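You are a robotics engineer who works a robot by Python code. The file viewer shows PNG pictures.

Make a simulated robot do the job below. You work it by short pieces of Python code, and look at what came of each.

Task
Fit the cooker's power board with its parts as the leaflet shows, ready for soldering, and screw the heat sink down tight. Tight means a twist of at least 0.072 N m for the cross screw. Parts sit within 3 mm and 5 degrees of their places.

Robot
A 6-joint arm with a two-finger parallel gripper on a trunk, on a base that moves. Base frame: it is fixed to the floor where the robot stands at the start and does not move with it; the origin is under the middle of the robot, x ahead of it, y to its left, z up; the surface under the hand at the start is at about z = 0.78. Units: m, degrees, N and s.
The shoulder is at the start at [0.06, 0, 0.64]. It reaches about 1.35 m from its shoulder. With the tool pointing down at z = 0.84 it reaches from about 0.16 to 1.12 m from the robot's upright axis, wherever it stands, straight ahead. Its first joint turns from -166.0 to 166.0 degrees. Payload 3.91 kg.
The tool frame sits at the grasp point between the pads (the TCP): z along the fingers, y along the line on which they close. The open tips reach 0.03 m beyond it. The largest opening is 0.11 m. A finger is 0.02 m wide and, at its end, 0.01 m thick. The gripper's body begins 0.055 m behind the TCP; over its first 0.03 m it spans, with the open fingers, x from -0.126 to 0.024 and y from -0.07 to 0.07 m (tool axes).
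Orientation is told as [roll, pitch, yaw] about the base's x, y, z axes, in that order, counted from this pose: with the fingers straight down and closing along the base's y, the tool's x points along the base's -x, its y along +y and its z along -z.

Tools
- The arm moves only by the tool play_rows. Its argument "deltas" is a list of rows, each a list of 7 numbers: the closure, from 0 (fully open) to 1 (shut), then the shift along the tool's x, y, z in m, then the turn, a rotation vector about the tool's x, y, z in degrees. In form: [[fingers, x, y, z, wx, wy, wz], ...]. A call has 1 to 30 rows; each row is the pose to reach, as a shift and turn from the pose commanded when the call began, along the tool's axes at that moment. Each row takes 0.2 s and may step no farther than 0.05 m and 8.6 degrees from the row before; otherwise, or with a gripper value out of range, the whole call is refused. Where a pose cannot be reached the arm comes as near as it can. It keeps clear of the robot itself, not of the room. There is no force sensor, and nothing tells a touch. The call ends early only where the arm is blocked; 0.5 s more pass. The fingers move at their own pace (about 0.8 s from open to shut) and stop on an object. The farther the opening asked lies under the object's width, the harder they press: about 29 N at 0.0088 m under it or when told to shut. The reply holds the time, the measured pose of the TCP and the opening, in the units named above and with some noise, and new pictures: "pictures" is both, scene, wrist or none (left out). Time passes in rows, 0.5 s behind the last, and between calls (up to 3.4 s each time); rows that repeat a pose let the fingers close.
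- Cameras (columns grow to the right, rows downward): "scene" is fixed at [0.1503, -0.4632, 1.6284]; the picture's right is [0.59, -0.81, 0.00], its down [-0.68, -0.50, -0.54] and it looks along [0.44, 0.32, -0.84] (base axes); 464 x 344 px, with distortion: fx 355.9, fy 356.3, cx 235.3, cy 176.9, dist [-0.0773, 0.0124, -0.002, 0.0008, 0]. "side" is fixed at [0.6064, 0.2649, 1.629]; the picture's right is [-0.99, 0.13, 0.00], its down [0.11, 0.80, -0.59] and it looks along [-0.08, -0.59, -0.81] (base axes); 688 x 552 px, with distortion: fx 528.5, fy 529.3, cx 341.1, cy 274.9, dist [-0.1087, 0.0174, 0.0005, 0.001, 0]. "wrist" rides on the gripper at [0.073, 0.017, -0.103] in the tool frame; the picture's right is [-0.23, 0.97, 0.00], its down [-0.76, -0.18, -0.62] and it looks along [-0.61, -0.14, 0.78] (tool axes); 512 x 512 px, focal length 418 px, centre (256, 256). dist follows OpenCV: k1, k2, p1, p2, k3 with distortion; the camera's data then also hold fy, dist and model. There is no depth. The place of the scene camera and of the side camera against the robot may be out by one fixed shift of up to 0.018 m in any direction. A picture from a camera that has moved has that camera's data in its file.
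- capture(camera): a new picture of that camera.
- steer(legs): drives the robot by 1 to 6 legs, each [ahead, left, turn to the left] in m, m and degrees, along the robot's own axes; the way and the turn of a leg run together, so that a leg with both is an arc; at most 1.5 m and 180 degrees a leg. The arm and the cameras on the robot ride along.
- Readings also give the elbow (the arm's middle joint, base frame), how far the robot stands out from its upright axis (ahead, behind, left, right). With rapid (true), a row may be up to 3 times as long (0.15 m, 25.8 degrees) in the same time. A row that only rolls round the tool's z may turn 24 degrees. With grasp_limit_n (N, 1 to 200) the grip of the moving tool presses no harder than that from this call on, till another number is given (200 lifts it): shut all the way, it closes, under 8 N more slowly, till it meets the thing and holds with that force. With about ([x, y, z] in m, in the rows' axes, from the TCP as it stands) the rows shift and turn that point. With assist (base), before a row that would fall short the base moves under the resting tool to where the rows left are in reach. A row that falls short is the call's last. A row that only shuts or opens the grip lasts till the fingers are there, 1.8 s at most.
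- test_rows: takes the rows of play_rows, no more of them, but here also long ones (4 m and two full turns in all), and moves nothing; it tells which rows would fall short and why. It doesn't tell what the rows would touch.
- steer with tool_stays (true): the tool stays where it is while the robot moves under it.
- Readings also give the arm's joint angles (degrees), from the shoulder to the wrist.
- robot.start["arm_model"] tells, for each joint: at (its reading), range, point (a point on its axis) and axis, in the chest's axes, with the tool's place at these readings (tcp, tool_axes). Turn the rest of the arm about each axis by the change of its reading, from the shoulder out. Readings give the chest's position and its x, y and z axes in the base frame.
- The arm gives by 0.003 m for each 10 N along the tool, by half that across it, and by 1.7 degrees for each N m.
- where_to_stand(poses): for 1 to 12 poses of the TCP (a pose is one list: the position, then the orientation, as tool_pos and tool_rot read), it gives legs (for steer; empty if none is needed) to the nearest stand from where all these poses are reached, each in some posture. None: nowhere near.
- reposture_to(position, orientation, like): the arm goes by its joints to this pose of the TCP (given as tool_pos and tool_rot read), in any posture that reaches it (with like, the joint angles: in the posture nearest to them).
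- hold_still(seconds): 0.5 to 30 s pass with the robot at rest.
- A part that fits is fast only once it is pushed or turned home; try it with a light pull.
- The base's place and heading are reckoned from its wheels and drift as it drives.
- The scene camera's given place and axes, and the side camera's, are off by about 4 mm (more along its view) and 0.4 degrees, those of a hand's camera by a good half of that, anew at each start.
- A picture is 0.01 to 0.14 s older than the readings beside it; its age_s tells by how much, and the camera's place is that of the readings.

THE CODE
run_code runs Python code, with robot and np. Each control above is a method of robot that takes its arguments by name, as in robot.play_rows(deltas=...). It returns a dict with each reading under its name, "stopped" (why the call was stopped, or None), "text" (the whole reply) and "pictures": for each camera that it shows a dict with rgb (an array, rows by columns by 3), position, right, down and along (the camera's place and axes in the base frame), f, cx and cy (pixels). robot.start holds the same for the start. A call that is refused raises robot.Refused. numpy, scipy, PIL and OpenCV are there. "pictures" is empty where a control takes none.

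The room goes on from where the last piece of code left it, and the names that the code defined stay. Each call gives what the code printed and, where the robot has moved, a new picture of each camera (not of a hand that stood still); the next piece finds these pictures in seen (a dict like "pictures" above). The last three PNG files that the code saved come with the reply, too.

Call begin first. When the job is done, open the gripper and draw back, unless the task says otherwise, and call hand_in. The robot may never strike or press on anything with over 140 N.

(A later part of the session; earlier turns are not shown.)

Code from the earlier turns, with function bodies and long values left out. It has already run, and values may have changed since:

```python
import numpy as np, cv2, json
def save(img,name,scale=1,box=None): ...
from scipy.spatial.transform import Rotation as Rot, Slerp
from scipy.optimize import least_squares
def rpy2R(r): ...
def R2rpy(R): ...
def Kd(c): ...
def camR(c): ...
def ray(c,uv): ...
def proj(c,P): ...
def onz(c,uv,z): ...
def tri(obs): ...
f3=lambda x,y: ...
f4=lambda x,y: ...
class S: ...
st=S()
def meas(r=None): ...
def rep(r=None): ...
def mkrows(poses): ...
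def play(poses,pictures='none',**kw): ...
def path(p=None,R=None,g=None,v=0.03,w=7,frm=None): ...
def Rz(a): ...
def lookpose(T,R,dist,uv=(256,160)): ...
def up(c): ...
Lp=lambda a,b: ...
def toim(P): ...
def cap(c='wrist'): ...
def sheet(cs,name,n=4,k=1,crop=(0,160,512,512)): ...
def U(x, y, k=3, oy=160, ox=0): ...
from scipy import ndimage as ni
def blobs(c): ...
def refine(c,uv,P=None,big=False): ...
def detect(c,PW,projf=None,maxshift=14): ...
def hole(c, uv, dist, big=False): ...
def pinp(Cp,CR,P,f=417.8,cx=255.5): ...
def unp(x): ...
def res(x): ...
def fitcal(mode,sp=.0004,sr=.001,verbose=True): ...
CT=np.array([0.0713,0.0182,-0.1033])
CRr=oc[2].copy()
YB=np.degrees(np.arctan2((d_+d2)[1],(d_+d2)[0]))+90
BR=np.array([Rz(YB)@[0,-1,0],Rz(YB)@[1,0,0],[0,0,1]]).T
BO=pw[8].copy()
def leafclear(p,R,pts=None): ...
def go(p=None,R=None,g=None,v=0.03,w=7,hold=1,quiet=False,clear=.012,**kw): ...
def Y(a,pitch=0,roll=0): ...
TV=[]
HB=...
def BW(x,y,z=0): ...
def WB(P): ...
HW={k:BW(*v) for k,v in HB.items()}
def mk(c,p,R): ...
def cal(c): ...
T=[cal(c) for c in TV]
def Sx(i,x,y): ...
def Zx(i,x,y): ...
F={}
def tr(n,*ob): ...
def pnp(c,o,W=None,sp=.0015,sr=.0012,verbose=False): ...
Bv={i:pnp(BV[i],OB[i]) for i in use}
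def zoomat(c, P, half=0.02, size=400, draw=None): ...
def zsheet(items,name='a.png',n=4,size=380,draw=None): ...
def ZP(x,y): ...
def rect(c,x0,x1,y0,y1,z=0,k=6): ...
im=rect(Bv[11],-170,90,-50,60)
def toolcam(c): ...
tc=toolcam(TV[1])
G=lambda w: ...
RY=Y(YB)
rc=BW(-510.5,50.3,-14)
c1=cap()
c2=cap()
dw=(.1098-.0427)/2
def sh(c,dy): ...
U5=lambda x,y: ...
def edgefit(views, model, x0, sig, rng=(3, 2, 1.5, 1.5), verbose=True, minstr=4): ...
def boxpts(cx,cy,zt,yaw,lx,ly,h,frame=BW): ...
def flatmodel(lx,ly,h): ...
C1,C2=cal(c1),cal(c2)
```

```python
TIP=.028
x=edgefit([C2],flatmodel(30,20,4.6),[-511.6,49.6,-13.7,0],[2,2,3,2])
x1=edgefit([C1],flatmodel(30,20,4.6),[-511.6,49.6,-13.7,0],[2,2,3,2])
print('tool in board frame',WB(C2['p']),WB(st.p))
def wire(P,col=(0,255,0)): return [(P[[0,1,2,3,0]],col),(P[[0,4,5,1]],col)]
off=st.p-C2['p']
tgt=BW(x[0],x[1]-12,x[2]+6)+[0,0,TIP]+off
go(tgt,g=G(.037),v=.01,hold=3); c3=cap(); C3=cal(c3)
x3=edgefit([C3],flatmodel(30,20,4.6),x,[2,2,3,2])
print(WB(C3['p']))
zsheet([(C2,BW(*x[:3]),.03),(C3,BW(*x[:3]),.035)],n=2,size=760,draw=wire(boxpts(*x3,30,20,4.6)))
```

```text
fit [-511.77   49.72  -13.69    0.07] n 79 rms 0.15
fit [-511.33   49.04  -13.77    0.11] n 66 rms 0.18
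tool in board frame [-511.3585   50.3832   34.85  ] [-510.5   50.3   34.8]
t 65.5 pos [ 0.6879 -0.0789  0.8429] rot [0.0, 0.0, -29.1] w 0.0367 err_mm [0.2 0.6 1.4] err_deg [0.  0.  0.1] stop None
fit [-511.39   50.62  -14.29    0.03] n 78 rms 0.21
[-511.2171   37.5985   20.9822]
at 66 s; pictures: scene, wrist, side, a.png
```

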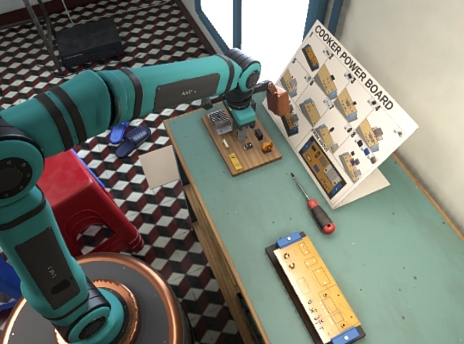

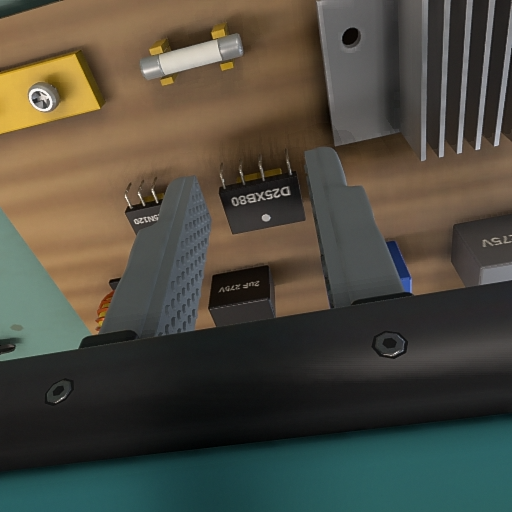

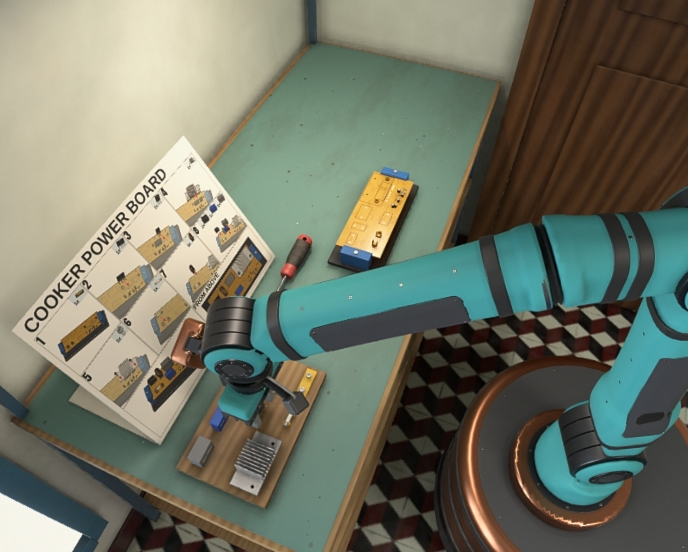

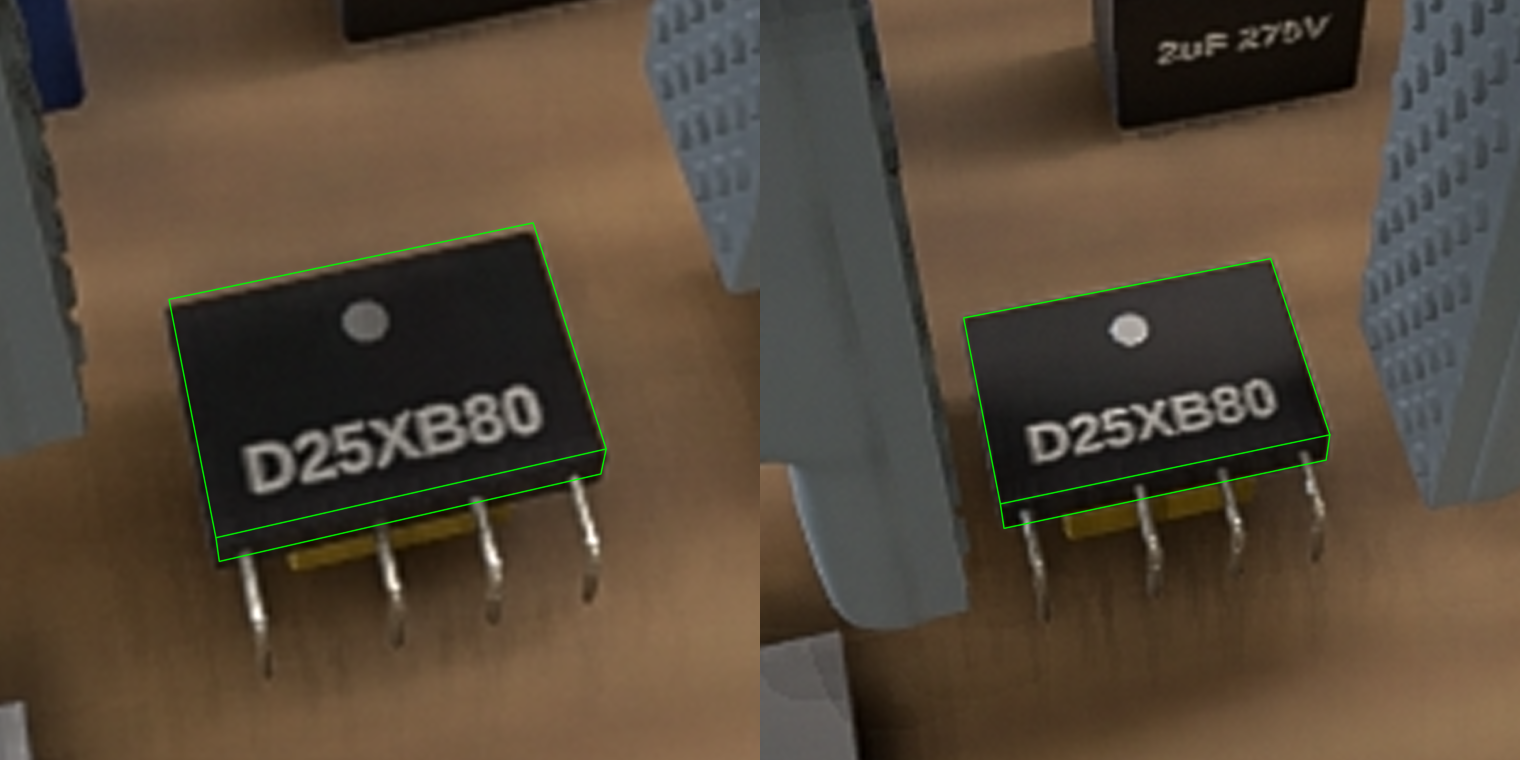

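```python
def mv(dx=0,dy=0,dz=0,dyaw=0,v=.004,hold=2,**kw):
    return go(st.p+BR@np.array([dx,dy,dz])/1000,Rz(dyaw)@st.R,v=v,hold=hold,**kw)
def grip(g,n=6,**kw):
    r=play([(g,st.p,st.R)]*n,**kw); rep(r); return r
mv(0.2,0.8,-11)
c4=cap(); C4=cal(c4)
x4=edgefit([C4],flatmodel(30,20,4.6),x3,[2,2,3,2]); print(x4[:3]-WB(C4['p']))
zsheet([(C4,BW(*x[:3]),.035)],n=1,size=900)
```

```text
t 66.6 pos [ 0.6864 -0.0775  0.8308] rot [0.0, 0.0, -29.1] w 0.0367 err_mm [-1.9  2.5  0.3] err_deg [0.  0.  0.1] stop None
fit [-511.11   49.77  -14.23   -0.02] n 83 rms 0.22
[  0.2558  12.7681 -23.6575]
at 67 s; pictures: scene, wrist, side, a.png
```

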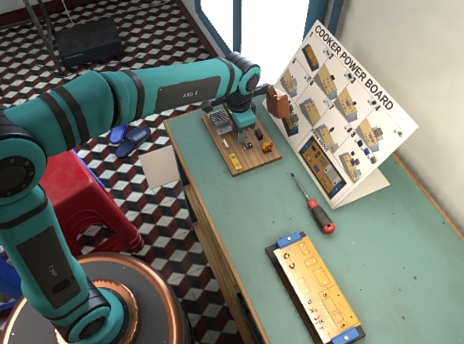

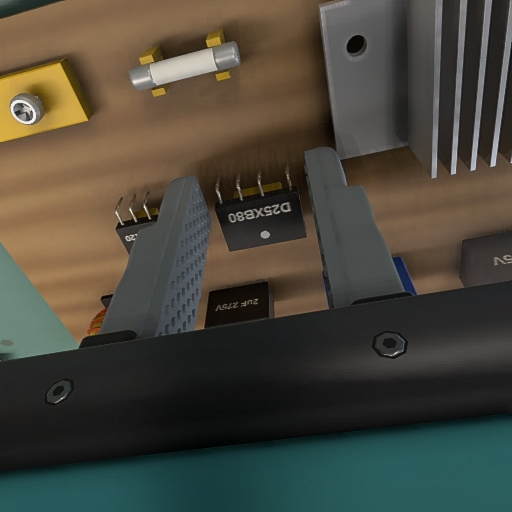

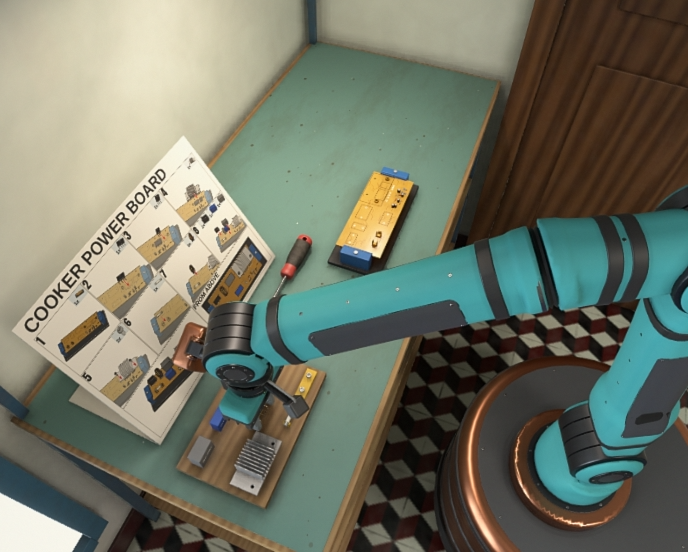

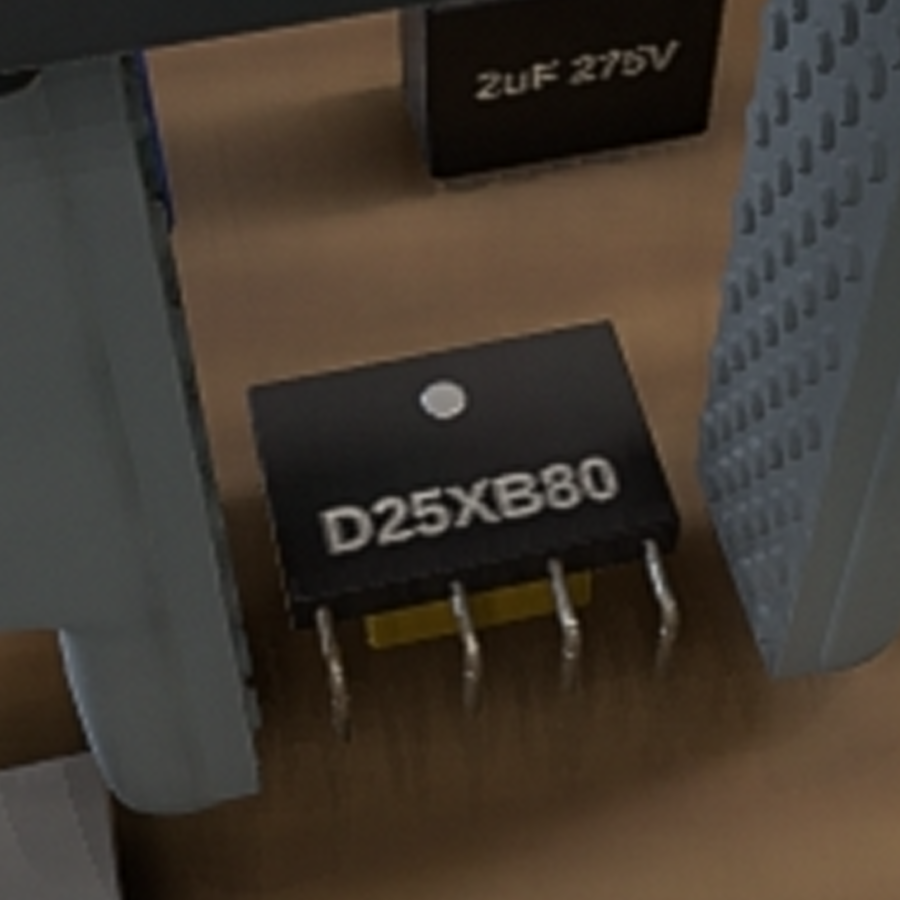

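```python
grip(G(.02),8,grasp_limit_n=15)
c5=cap()
mv(0,0,15); mv(0,-10,40,v=.015)
c6=cap()
# in-hand frame: board-like axes fixed to the tool (x right, y forward, z up), mm from the TCP
HF=lambda x,y,z: np.array([-y,-x,-z])/1000
def handflat(lx,ly,h):
    def m(x,v):
        P=boxpts(*x[:4],lx,ly,h,frame=HF); return [((P[1]+P[2])/2,P[2]),(P[2],P[3]),(P[3],(P[0]+P[3])/2),(P[4],P[5])]
    return m
for c in (c5,c6): xh=edgefit([toolcam(c)],handflat(30,20,4.6),[0,12.8,-23.7,0],[1,1,1,2])
zsheet([(toolcam(c),HF(0,10,-26),.025) for c in (c5,c6)],n=2,size=760,draw=wire(boxpts(*xh,30,20,4.6,frame=HF)))
```

```text
t 68.8 pos [ 0.6869 -0.0771  0.8309] rot [0.1, 0.2, -29.1] w 0.0293 err_mm [-1.4  2.9  0.4] err_deg [0.2 0.1 0.1] stop None
t 70.1 pos [ 0.6879 -0.0789  0.8458] rot [0.1, 0.2, -29.1] w 0.0293 err_mm [-0.4  1.1  0.3] err_deg [0.2 0.1 0.1] stop None
t 71.4 pos [ 0.6801 -0.075   0.8866] rot [0.1, 0.2, -29.1] w 0.0293 err_mm [0.6 0.2 1.1] err_deg [0.2 0.1 0.1] stop None
fit [  0.52  13.4  -24.12  -0.45] n 67 rms 0.25
fit [  0.52  13.21 -23.75  -0.26] n 67 rms 0.30
at 71 s; pictures: scene, wrist, side, a.png
```

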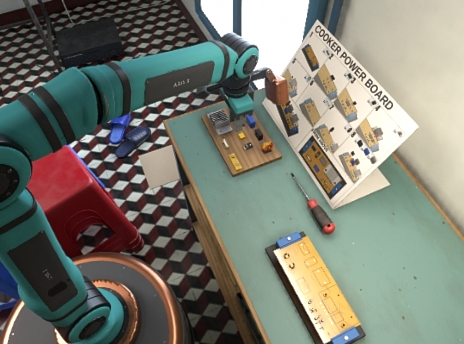

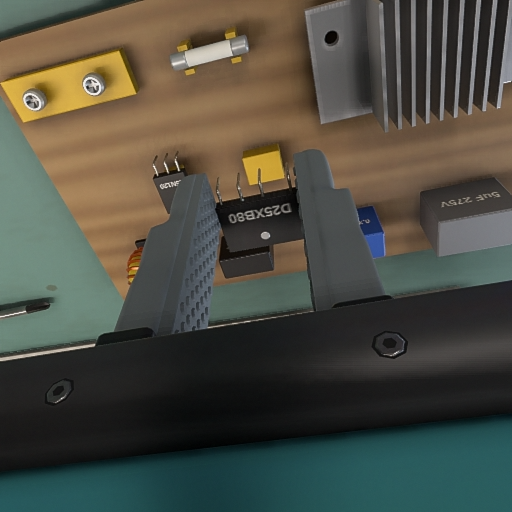

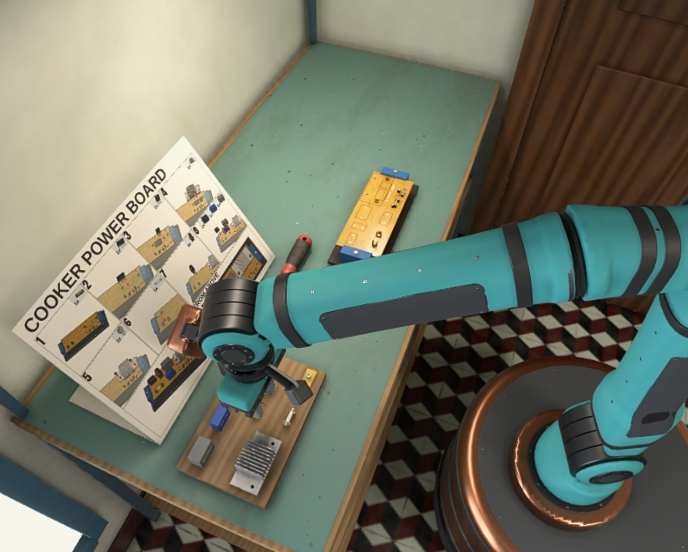

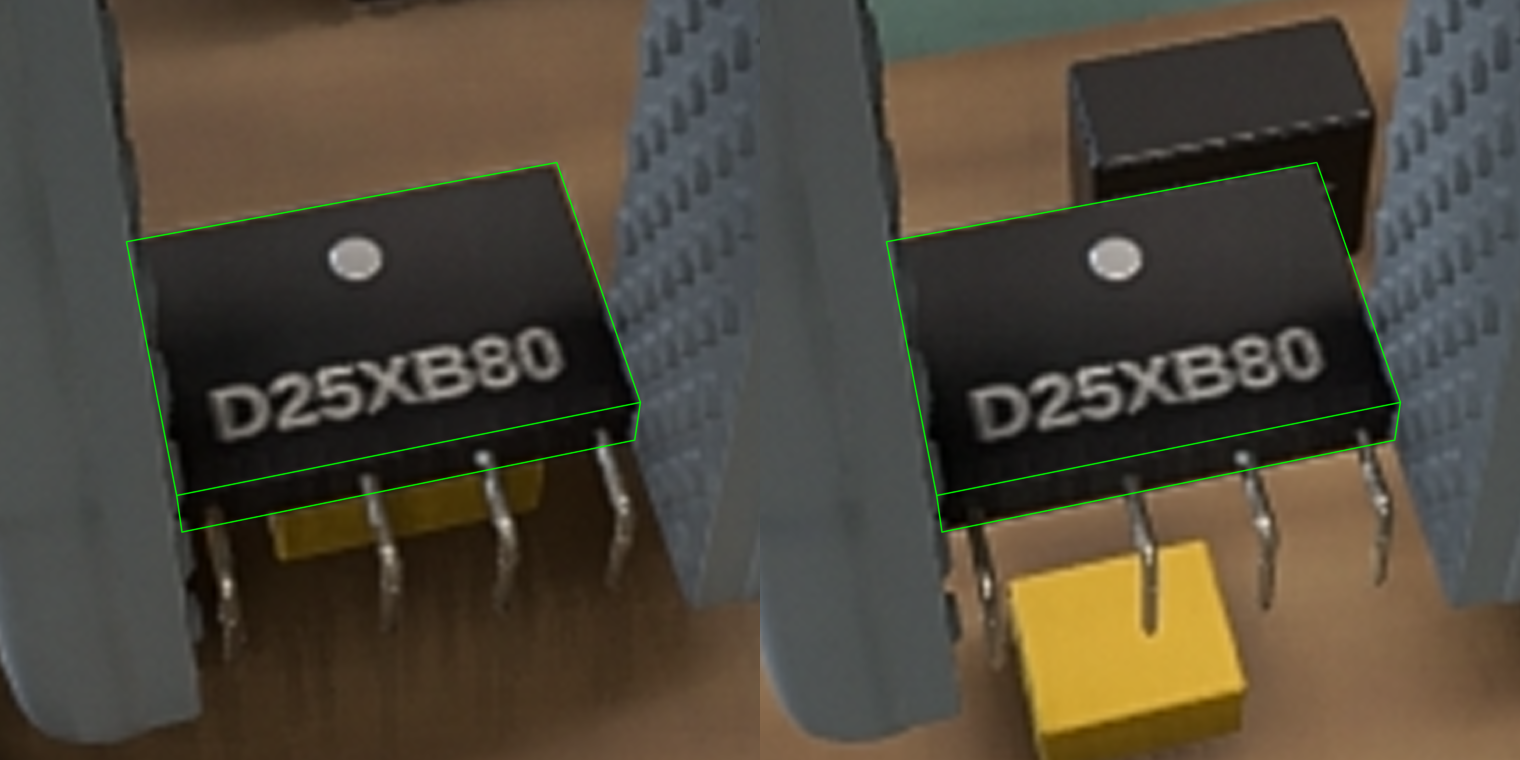

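```python
WH=lambda P: np.array([-P[1],-P[0],-P[2]])*1000
def onplane(c,uv,P,n):
    o,v=ray(c,uv); return o+v*((np.array(P)-o)@n)/(v@n)
for q in [(997,668),(1150,636),(1266,612),(1380,587)]:
    c,uv=ZP(*q); print(WH(onplane(c,uv,HF(0,13.25-16,0),np.array([1.,0,0]))))
def holescore(c0,P,big):
    # correlation of the board-rectified picture with a ring template, +-3 mm around the expected place
    k=8; x,y,_=WB(P); n=6
    X,Yy=np.meshgrid(np.arange(-n*k,n*k+1)/k,np.arange(-n*k,n*k+1)/k)
    Q=P+np.stack([X,Yy,X*0],-1).reshape(-1,3)@BR.T/1000
    uv=pinp(c0['position'],camR(c0),Q).reshape(*X.shape,2).astype(np.float32)
    im=cv2.remap(c0['rgb'],uv[...,0],uv[...,1],cv2.INTER_CUBIC).astype(np.float32)
    r=np.hypot(*np.mgrid[-22:23,-22:23])/k
    if big: t=np.where(r<1.7,0,1.); ch=im[...,0]
    else: t=np.where(r<.8,0,np.where(r<2,1.,.3)); ch=im[...,2]
    t=cv2.GaussianBlur(t.astype(np.float32),(0,0),2)
    S_=cv2.matchTemplate(ch,t,cv2.TM_CCOEFF_NORMED)
    if not big:
        t2=cv2.GaussianBlur(np.where(r<.8,0,1.).astype(np.float32),(0,0),2)
        S_=np.maximum(S_,cv2.matchTemplate(im[...,1].copy(),t2,cv2.TM_CCOEFF_NORMED)-.08)
    return S_
def locate(c,skip=(),verbose=True,thr=.7):
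    c0=cal(c); ks=[]
    for k in HW:
        uv=proj(c0,HW[k])
        if k not in skip and 7<uv[0]<504 and 7<uv[1]<358-uv[0]*.14: ks.append(k)
    for it in range(2):
        Ss={k:holescore(c0,HW[k],k[0]=='h') for k in ks}
        tot=sum(np.clip(ni.maximum_filter(v,7)-.5,0,None) for v in Ss.values()); tot=ni.gaussian_filter(tot,2)
        j=np.unravel_index(tot.argmax(),tot.shape); m=tot.shape[0]//2; o={}
        yy,xx=np.mgrid[:tot.shape[0],:tot.shape[1]]; near=np.hypot(yy-j[0],xx-j[1])<(8 if it==0 else 5)
        for k,v in Ss.items():
            i=np.unravel_index(np.where(near,v,-1).argmax(),v.shape)
            if v[i]>thr:
                q=proj(c0,HW[k]+BR@np.array([i[1]-m,i[0]-m,0])/8000)
                u,_=hole(c,q,np.linalg.norm(HW[k]-c0['position']),k[0]=='h')
                if u is not None and np.linalg.norm(u-q)<.8: o[k]=u if k[0]!='h' else q
        if len(o)<2: print('too few holes',list(o)); return None
        c0=pnp(c,o)
        e={k:np.linalg.norm(proj(c0,HW[k])-o[k]) for k in o}
        o={k:v for k,v in o.items() if e[k]<.5}
        c0=pnp(c,o)
    c0['o']=o
    if verbose:
        print('holes',' '.join(o),'rms %.2f'%c0['rms'],'| tool',np.round(WB(c0['p']),2),'act-cmd',np.round(WB(c0['p'])-WB(c['cp']),2),'rot',np.round(Rot.from_matrix(BR.T@c0['R']@c['cR'].T@BR).as_rotvec(degrees=True),2))
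    return c0
go(st.p+[0,0,.03],v=.02)
tgt=BW(12.5-.52,2.8,0)
go([tgt[0],tgt[1],.91],v=.03); go(tgt+[0,0,.05],v=.015,hold=2)
c7=cap(); C7=locate(c7)
zsheet([(C7,BW(12,5,0),.04)],n=1,size=1000,draw=[(HW[k],(255,0,0)) for k in HW])
```

```text
[-12.5392  -2.75   -36.5895]
[ -2.3407  -2.75   -36.7564]
[  5.5419  -2.75   -36.923 ]
[ 13.404  -2.75  -36.884]
t 72.3 pos [ 0.6803 -0.0749  0.916 ] rot [0.1, 0.2, -29.1] w 0.0293 err_mm [0.8 0.3 0.5] err_deg [0.2 0.1 0.1] stop None
t 76.4 pos [ 0.4041 -0.5204  0.9098] rot [0.1, 0.2, -29.1] w 0.0293 err_mm [ 2.3 -1.7 -0.2] err_deg [0.2 0.1 0.1] stop None
t 77.5 pos [ 0.4026 -0.5196  0.8722] rot [0.1, 0.2, -29.1] w 0.0293 err_mm [ 0.8 -0.9  1. ] err_deg [0.2 0.1 0.1] stop None
holes g1 g2 b1 b2 r1 r2 r3 r4 t1 t2 t3 rms 0.07 | tool [12.3   2.98 50.57] act-cmd [0.32 0.18 0.57] rot [-0.17  0.01  0.14]
at 78 s; pictures: scene, wrist, side, a.png
```

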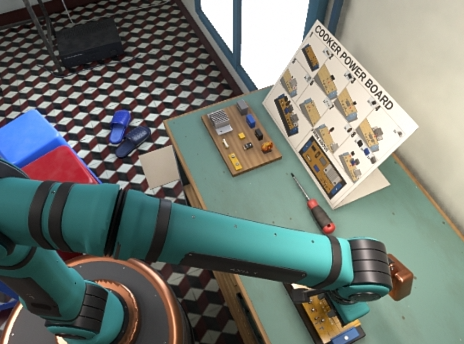

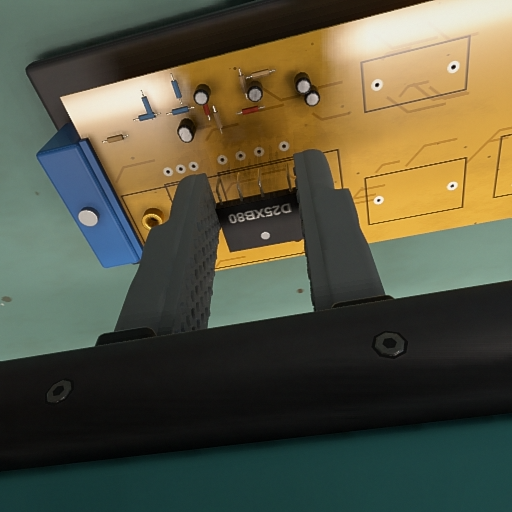

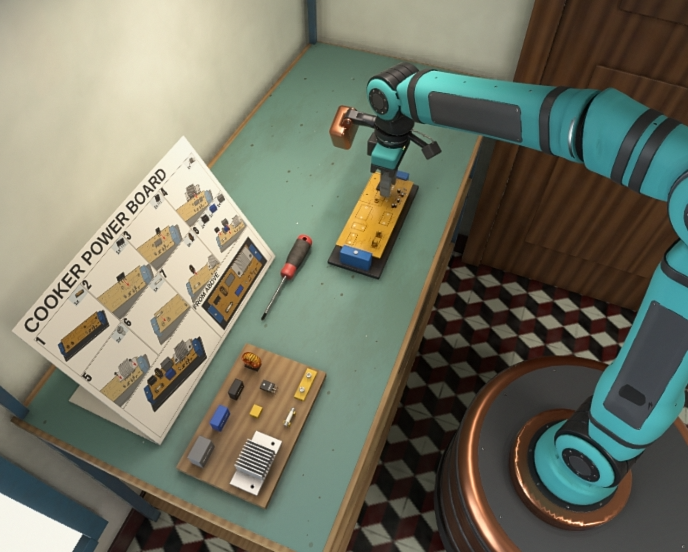

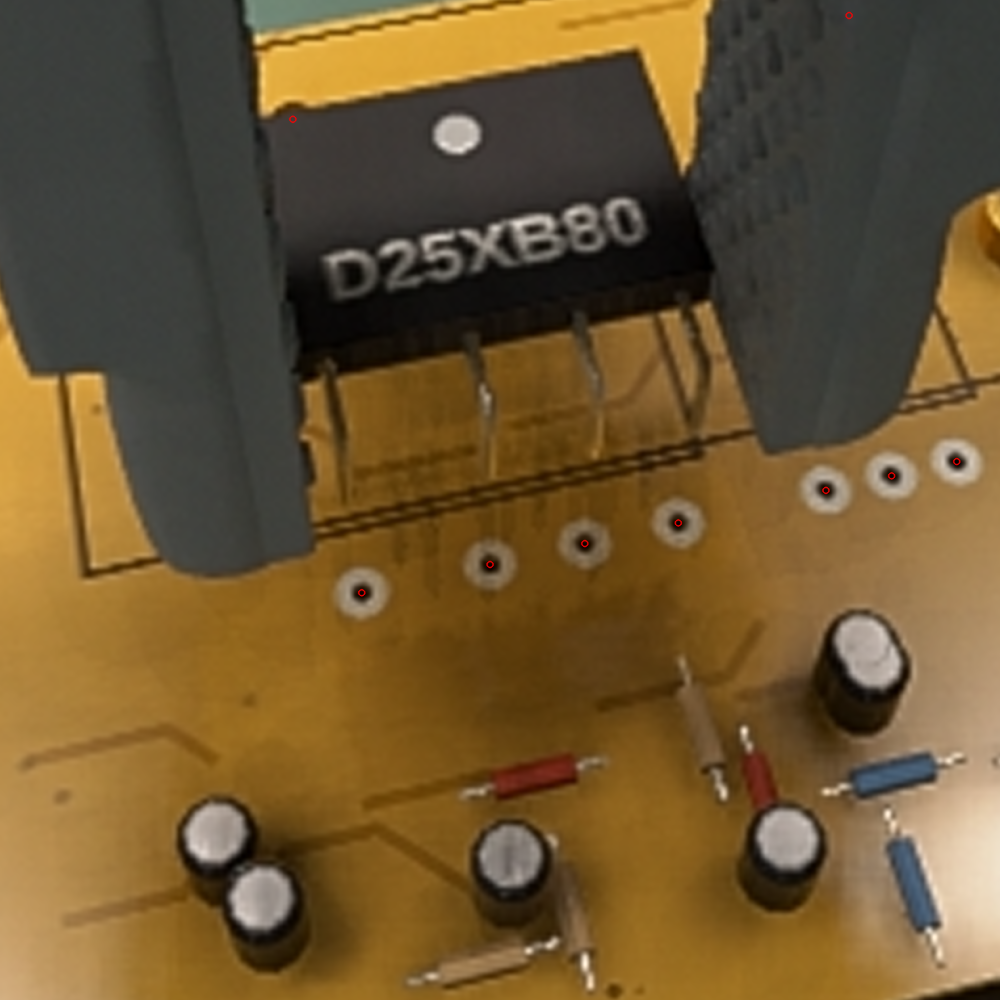

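```python
P=BW(-511.3,45,-17)
zsheet([(T[i],P,.022) for i in (3,4,5,6,7,8)],n=3,size=500)
```

```text
at 78 s; pictures: a.png
```

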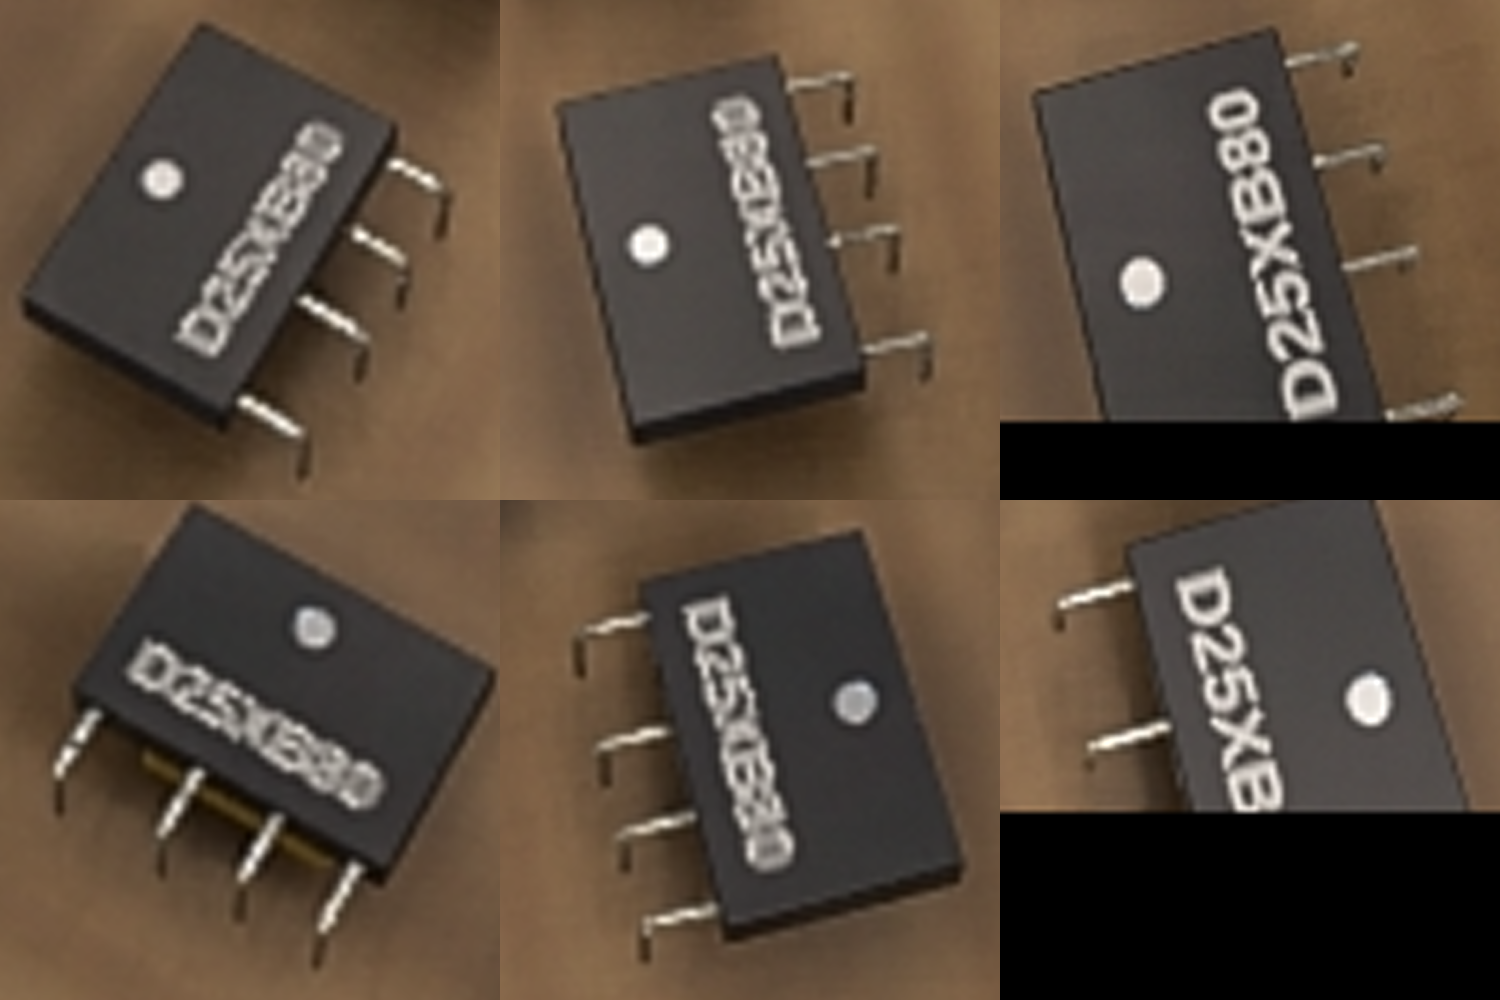

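```python
K=[dict(BR=(202,20),FR=(399,125),FL=(225,412),BL=(22,298),FLb=(222,435),BLb=(27,320),e4=(447,192),e3=(410,265),e2=(367,340),e1=(306,438),p4=(441,240),p3=(404,310),p2=(361,384),p1=(303,482),dot=(161,179)),
dict(BR=(556,103),FR=(776,55),FL=(866,368),BL=(632,425),FLb=(865,392),BLb=(638,448),e4=(851,76),e3=(873,149),e2=(896,229),e1=(928,337),p4=(849,125),p3=(870,197),p2=(893,274),p1=(925,381),dot=(649,245)),
dict(BL=(193,503),BR=(497,671),FR=(386,868),FL=(73,690),p1=(60,815),p2=(162,878),p3=(240,922),p4=(317,970),e1=(58,773),e2=(161,835),e3=(241,880),e4=(320,930),dot=(314,628)),
dict(FL=(637,582),BL=(861,530),BR=(964,862),FR=(720,922),FRb=(726,944),BRb=(961,883),e1=(579,633),e2=(600,748),e3=(622,836),e4=(645,922),p1=(581,678),p2=(604,787),p3=(624,875),p4=(646,964),dot=(856,703))]
KO=[[(k,)+ZP(*v) for k,v in d.items()] for d in K]
def rpt(k,m):
    w,d,h,ly,ez,pz,dy=m
    if k=='dot': return np.array([0,dy,0])
    if k[0] in 'ep': return np.array([[-12.5,-2.5,5,12.5][int(k[1])-1],ly,ez if k[0]=='e' else pz])
    return np.array([w/2*(1 if k[1]=='R' else -1),d/2*(1 if k[0]=='B' else -1),-h if len(k)==3 else 0])
def f(x):
    r=[]
    for i,ob in enumerate(KO):
        for k,c,uv in ob: r.append(proj(c,BW(*(rpt(k,x[:7])+x[7+3*i:10+3*i])))-uv)
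    return np.ravel(r)
so=least_squares(f,np.r_[30,20,4.6,-16,-2.3,-10,5,np.tile([-511,50,-14],4)]); print(so.x,so.fun.std()); RM=so.x[:7]
t7=toolcam(c7); t6=toolcam(c6)
zsheet([(t6,HF(0,5,-28),.019),(t7,HF(0,5,-28),.019)],n=2,size=760)
```

```text
[  29.5484   19.5878    4.8982  -15.9805   -2.3791  -11.8524    5.1502 -511.7068   48.3728  -11.8727 -510.6595   48.5121  -12.887  -511.0258
   50.2046  -12.3517 -511.3686   48.9028  -12.4709] 0.21960163684613881
at 78 s; pictures: a.png
```

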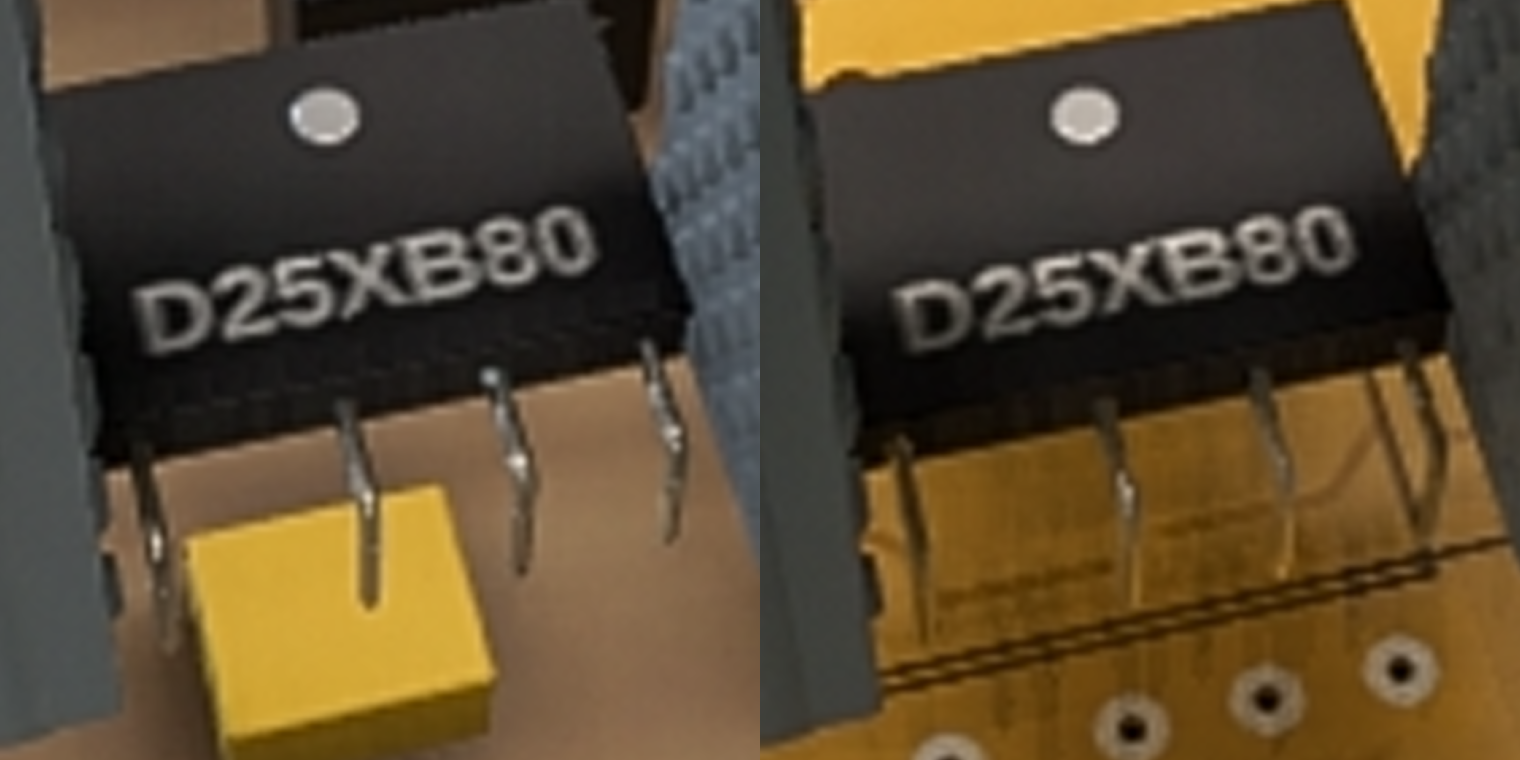

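```python
ob=[(k,)+ZP(*v) for k,v in dict(dot=(325,116),e1=(160,562),e2=(371,512),e3=(526,478),e4=(681,445),p1=(170,656),p2=(369,612),p3=(522,578),p4=(670,547),FRb=(688,352),FR=(692,310)).items()]
def hp(x,q): return HF(*(x[:3]+Rot.from_rotvec(x[3:6],degrees=True).apply(q)))
for sg in (3,.01):
    f=lambda x: np.r_[np.ravel([proj(c,hp(x,rpt(k,RM)))-uv for k,c,uv in ob])/.3,x[3]/sg,x[4]/.5,x[5]/.5]
    so=least_squares(f,[0,13,-23,0,0,0]); print(so.x,so.fun[:-3].std()*.3,[WH(hp(so.x,rpt(k,RM))) for k in ('p1','p4')])
XH=so.x
LEG=np.array([hp(XH,rpt(k,RM)) for k in ('p1','p2','p3','p4')])
def tips(C,L): return WB(C['p']+L@C['R'].T)
print(tips(C7,LEG))
```

```text
[ -0.226   11.3442 -21.0504  -0.9379  -0.182   -0.02  ] 0.3548435634006545 [array([-12.6943,  -4.8241, -32.6794]), array([ 12.3055,  -4.8322, -32.5999])]
[ -0.235   11.2697 -20.8768  -0.0005  -0.2143   0.0253] 0.38211633956225116 [array([-12.6836,  -4.7164, -32.7757]), array([ 12.3163,  -4.7054, -32.6822])]
[[-0.3782 -1.8698 17.8137]
 [ 9.6217 -1.8412 17.8489]
 [17.1217 -1.8198 17.8753]
 [24.6216 -1.7983 17.9017]]
at 78 s; pictures: none, as the robot has not moved
```

```python
def servo(L,keys,h,C=None,n=2,tol=.12,skip=(),yaw=True):
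    H=np.array([list(HB[k])+[0] for k in keys]) if isinstance(keys[0],str) else np.array(keys,float)
    for i in range(n+1):
        if C is None: C=locate(cap(),skip)
        t=tips(C,L); e=(H-t).mean(0)+[0,0,h]
        da=0
        if yaw and len(L)>1:
            a,b=t[-1]-t[0],H[-1]-H[0]; da=np.degrees(np.arctan2(a[0]*b[1]-a[1]*b[0],a[:2]@b[:2]))
        print('  tip error',np.round(-e,2),'yaw',round(-da,2))
        if i==n or (np.abs(e[:2]).max()<tol and abs(e[2])<.4 and abs(da)<.35): return C
        mv(*e,dyaw=da if abs(da)>.25 else 0,quiet=True); C=None
keys=['r1','r2','r3','r4']
C=servo(LEG,keys,2.5,C7,n=3)
zsheet([(C,BW(12.5,2,0),.02)],n=1,size=1100)
```

```text
tip error [-0.38 -1.83 15.36] yaw 0.16
holes g1 g2 b1 b2 r1 r2 r3 r4 t2 t3 rms 0.10 | tool [12.45  4.74 35.52] act-cmd [0.09 0.1  0.88] rot [-0.24  0.04  0.17]
  tip error [-0.24 -0.11  0.32] yaw 0.2
holes g1 g2 b1 b2 r1 r2 r3 r4 t2 t3 rms 0.10 | tool [12.37  4.86 35.34] act-cmd [-0.23  0.12  1.02] rot [-0.19  0.02  0.16]
  tip error [-0.31  0.04  0.13] yaw 0.18
holes g1 g2 b1 b2 r2 r3 r4 t2 t3 rms 0.09 | tool [13.22  4.73 34.8 ] act-cmd [0.31 0.03 0.61] rot [-0.23  0.04  0.18]
  tip error [ 0.53 -0.11 -0.41] yaw 0.2
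at 80 s; pictures: scene, wrist, side, a.png
```

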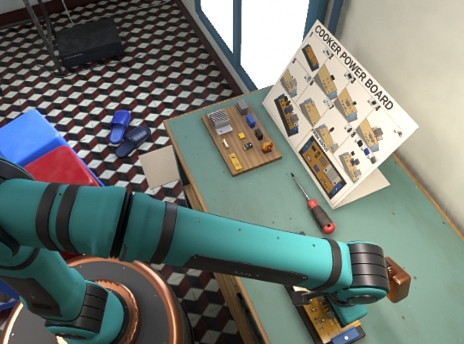

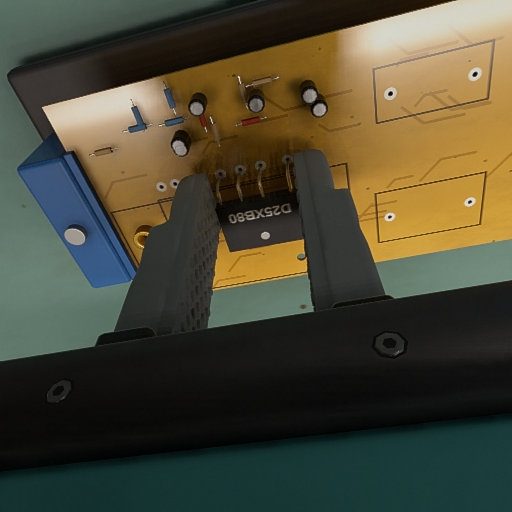

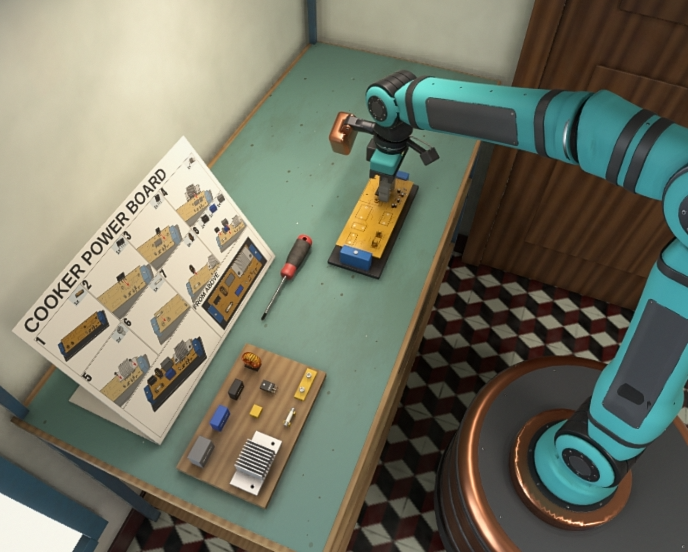

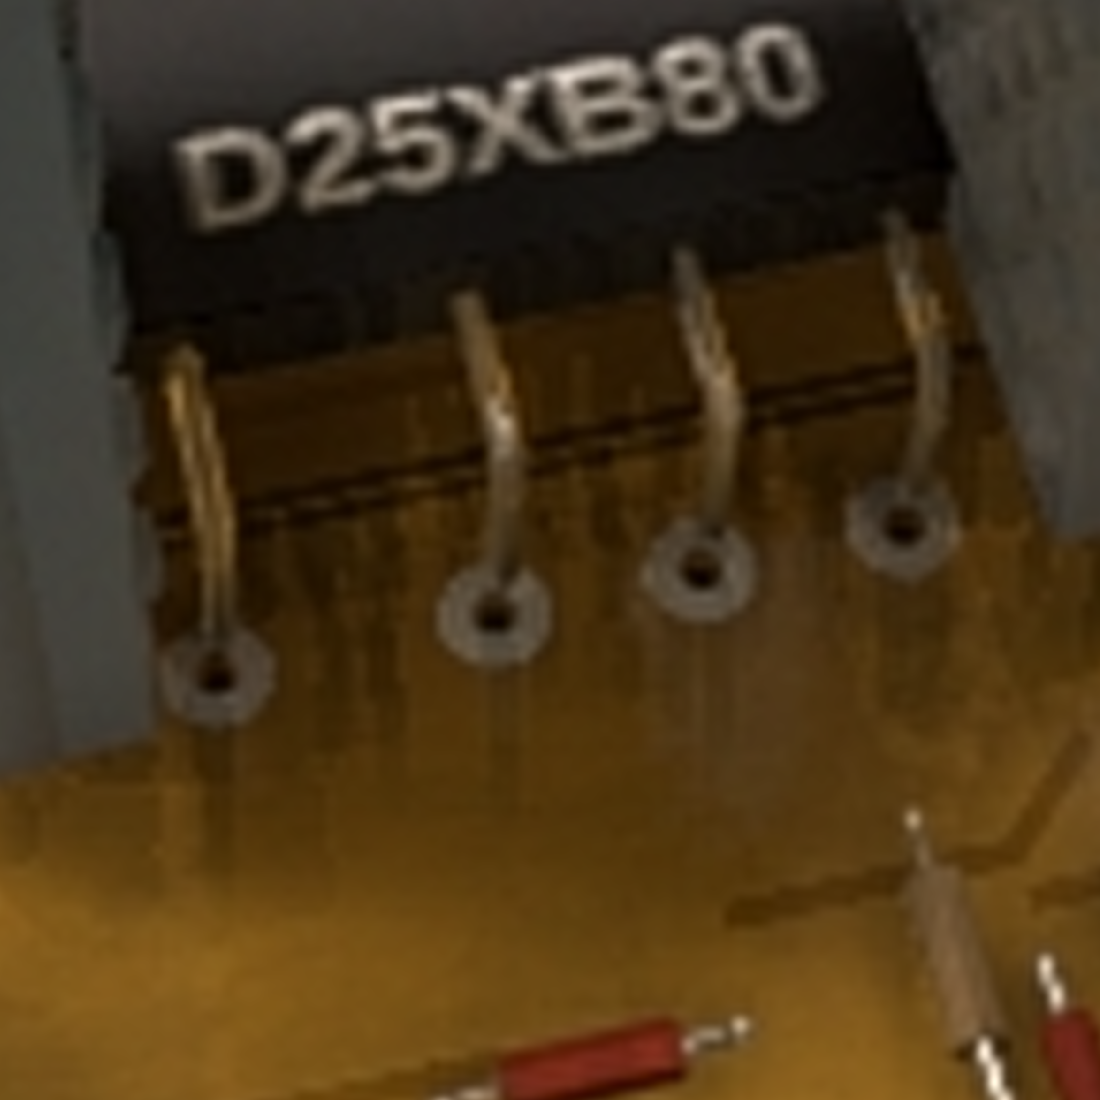

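```python
def servo(L,keys,h,C=None,n=6,tol=.17,skip=(),yaw=True,gain=.55,ztol=.4):
    H=np.array([list(HB[k])+[0] for k in keys]) if isinstance(keys[0],str) else np.array(keys,float)
    for i in range(n+1):
        if C is None: c=cap(); C=locate(c,skip,verbose=False); C['d']=WB(C['p'])-WB(c['cp'])
        t=tips(C,L); e=(H-t).mean(0)+[0,0,h]
        da=0
        if yaw and len(L)>1:
            a,b=t[-1]-t[0],H[-1]-H[0]; da=np.degrees(np.arctan2(a[0]*b[1]-a[1]*b[0],a[:2]@b[:2]))
        print('  tip error',np.round(-e,2),'yaw',round(-da,2),'| n',C['n'],'rms %.2f'%C['rms'],'act-cmd',np.round(C.get('d',np.zeros(3)),2))
        if i==n or (np.abs(e[:2]).max()<tol and abs(e[2])<ztol and abs(da)<.4): return C
        e=np.where(np.abs(e)>1,e,e*gain)
        mv(*e,dyaw=da*.8 if abs(da)>.3 else 0,quiet=True); C=None
RK=('r1','r2','r3','r4')
C=servo(LEG,keys,1.0,C,skip=RK)
zsheet([(C,BW(12.5,2,0),.02)],n=1,size=1100)
```

```text
tip error [ 0.53 -0.11  1.09] yaw 0.2 | n 9 rms 0.09 act-cmd [0. 0. 0.]
  tip error [ 0.42 -0.37 -0.04] yaw 0.16 | n 6 rms 0.06 act-cmd [ 0.44 -0.28  0.57]
  tip error [-0.29 -0.34 -0.44] yaw 0.15 | n 7 rms 0.14 act-cmd [-0.06 -0.43  0.15]
  tip error [-0.35 -0.36 -0.42] yaw 0.15 | n 7 rms 0.11 act-cmd [-0.29 -0.64 -0.08]
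  tip error [-0.37 -0.36 -0.42] yaw 0.16 | n 7 rms 0.14 act-cmd [-0.49 -0.84 -0.31]
  tip error [-0.28 -0.35 -0.2 ] yaw 0.14 | n 7 rms 0.11 act-cmd [-0.55 -0.9  -0.33]
  tip error [-0.24 -0.32 -0.22] yaw 0.16 | n 6 rms 0.05 act-cmd [-0.64 -1.08 -0.46]
at 84 s; pictures: scene, wrist, side, a.png
```

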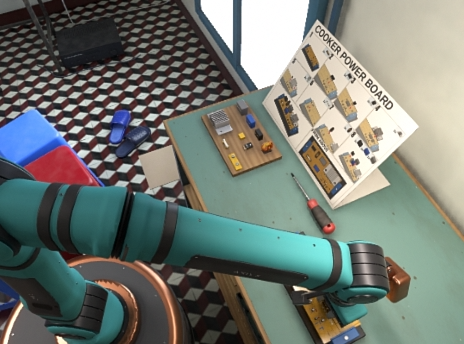

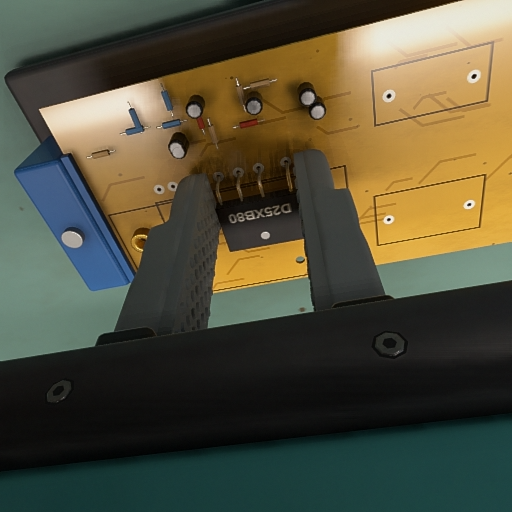

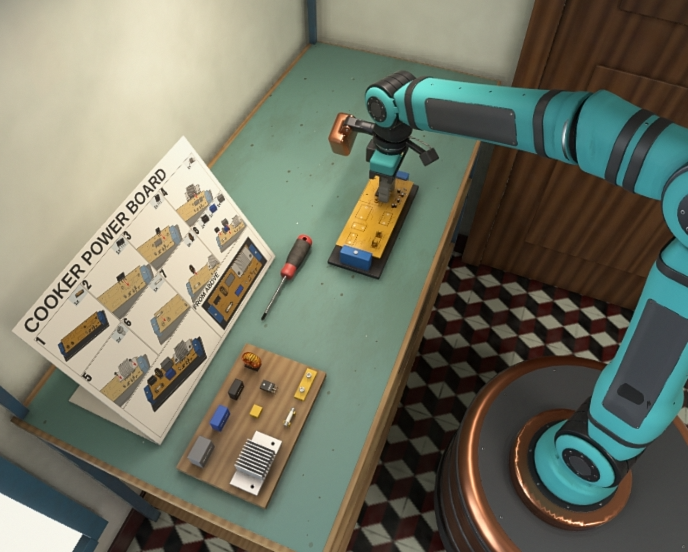

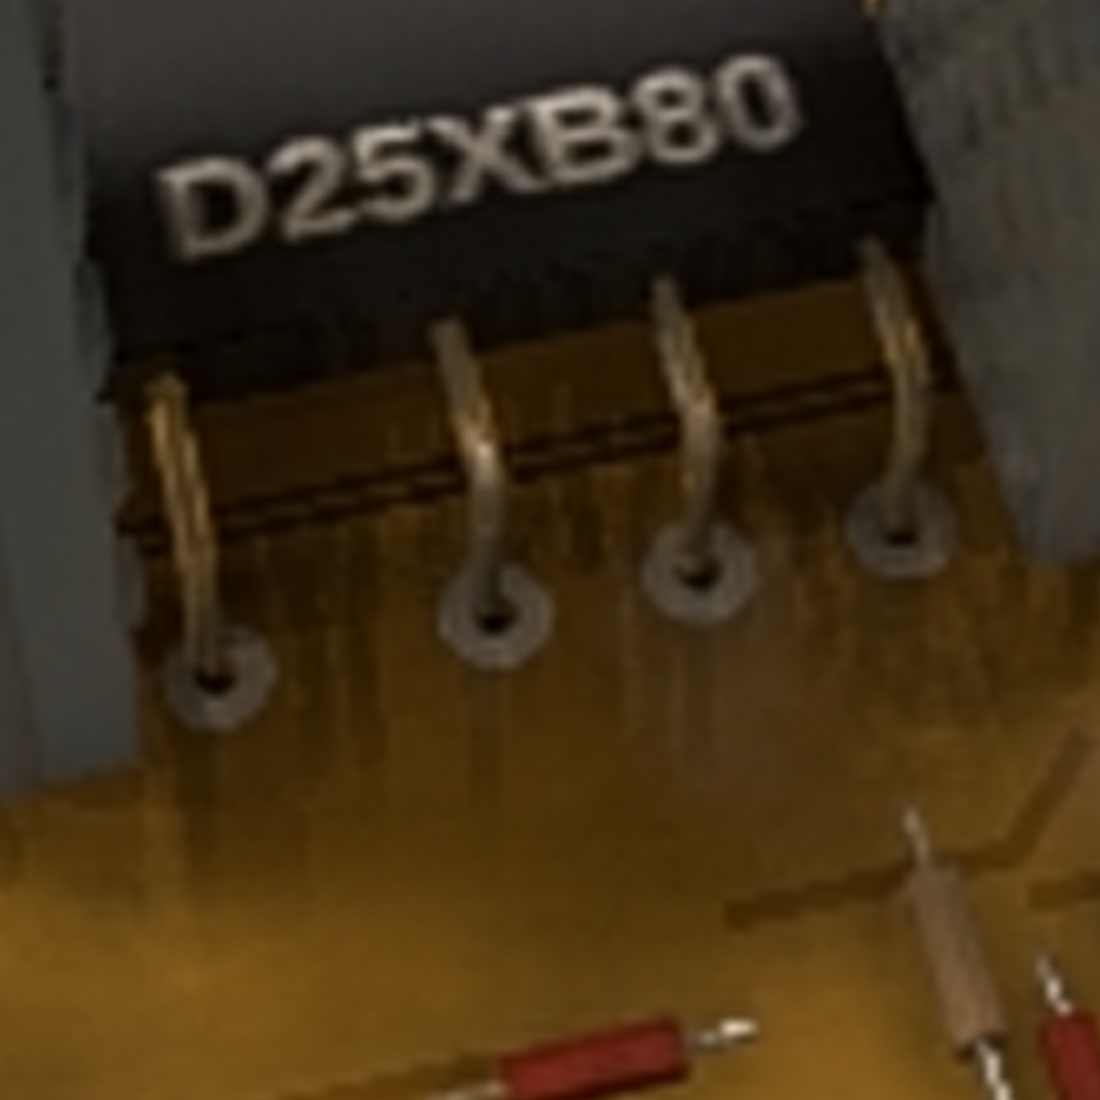

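```python
def look(L,keys,skip=()):
    c=cap(); C=locate(c,skip,verbose=False); C['d']=WB(C['p'])-WB(c['cp']); C['raw']=c
    H=np.array([list(HB[k])+[0] for k in keys]) if isinstance(keys[0],str) else np.array(keys,float)
    print('  tips at',np.round((tips(C,L)-H).mean(0),2),'| n',C['n'],'rms %.2f'%C['rms'],'act-cmd',np.round(C['d'],2),'w',st.last['width'])
    return C
Cs=[]
mv(-.25,-.6,-1.5,quiet=True); Cs.append(look(LEG,keys,RK))
mv(0,0,-1.0,quiet=True); Cs.append(look(LEG,keys,RK))
mv(0,0,-1.0,quiet=True); Cs.append(look(LEG,keys,RK))
zsheet([(toolcam(C),HF(0,0,-28),.018) for C in [C]+Cs],n=2,size=700)
```

```text
tips at [-0.25 -0.36 -0.24] | n 7 rms 0.14 act-cmd [-0.46 -0.61  0.03] w 0.0293
  tips at [-0.33 -0.37 -0.75] | n 7 rms 0.11 act-cmd [-0.52 -0.66  0.53] w 0.0293
  tips at [-0.1  -0.38 -1.11] | n 6 rms 0.07 act-cmd [-0.25 -0.72  1.18] w 0.0293
at 87 s; pictures: scene, wrist, side, a.png
```

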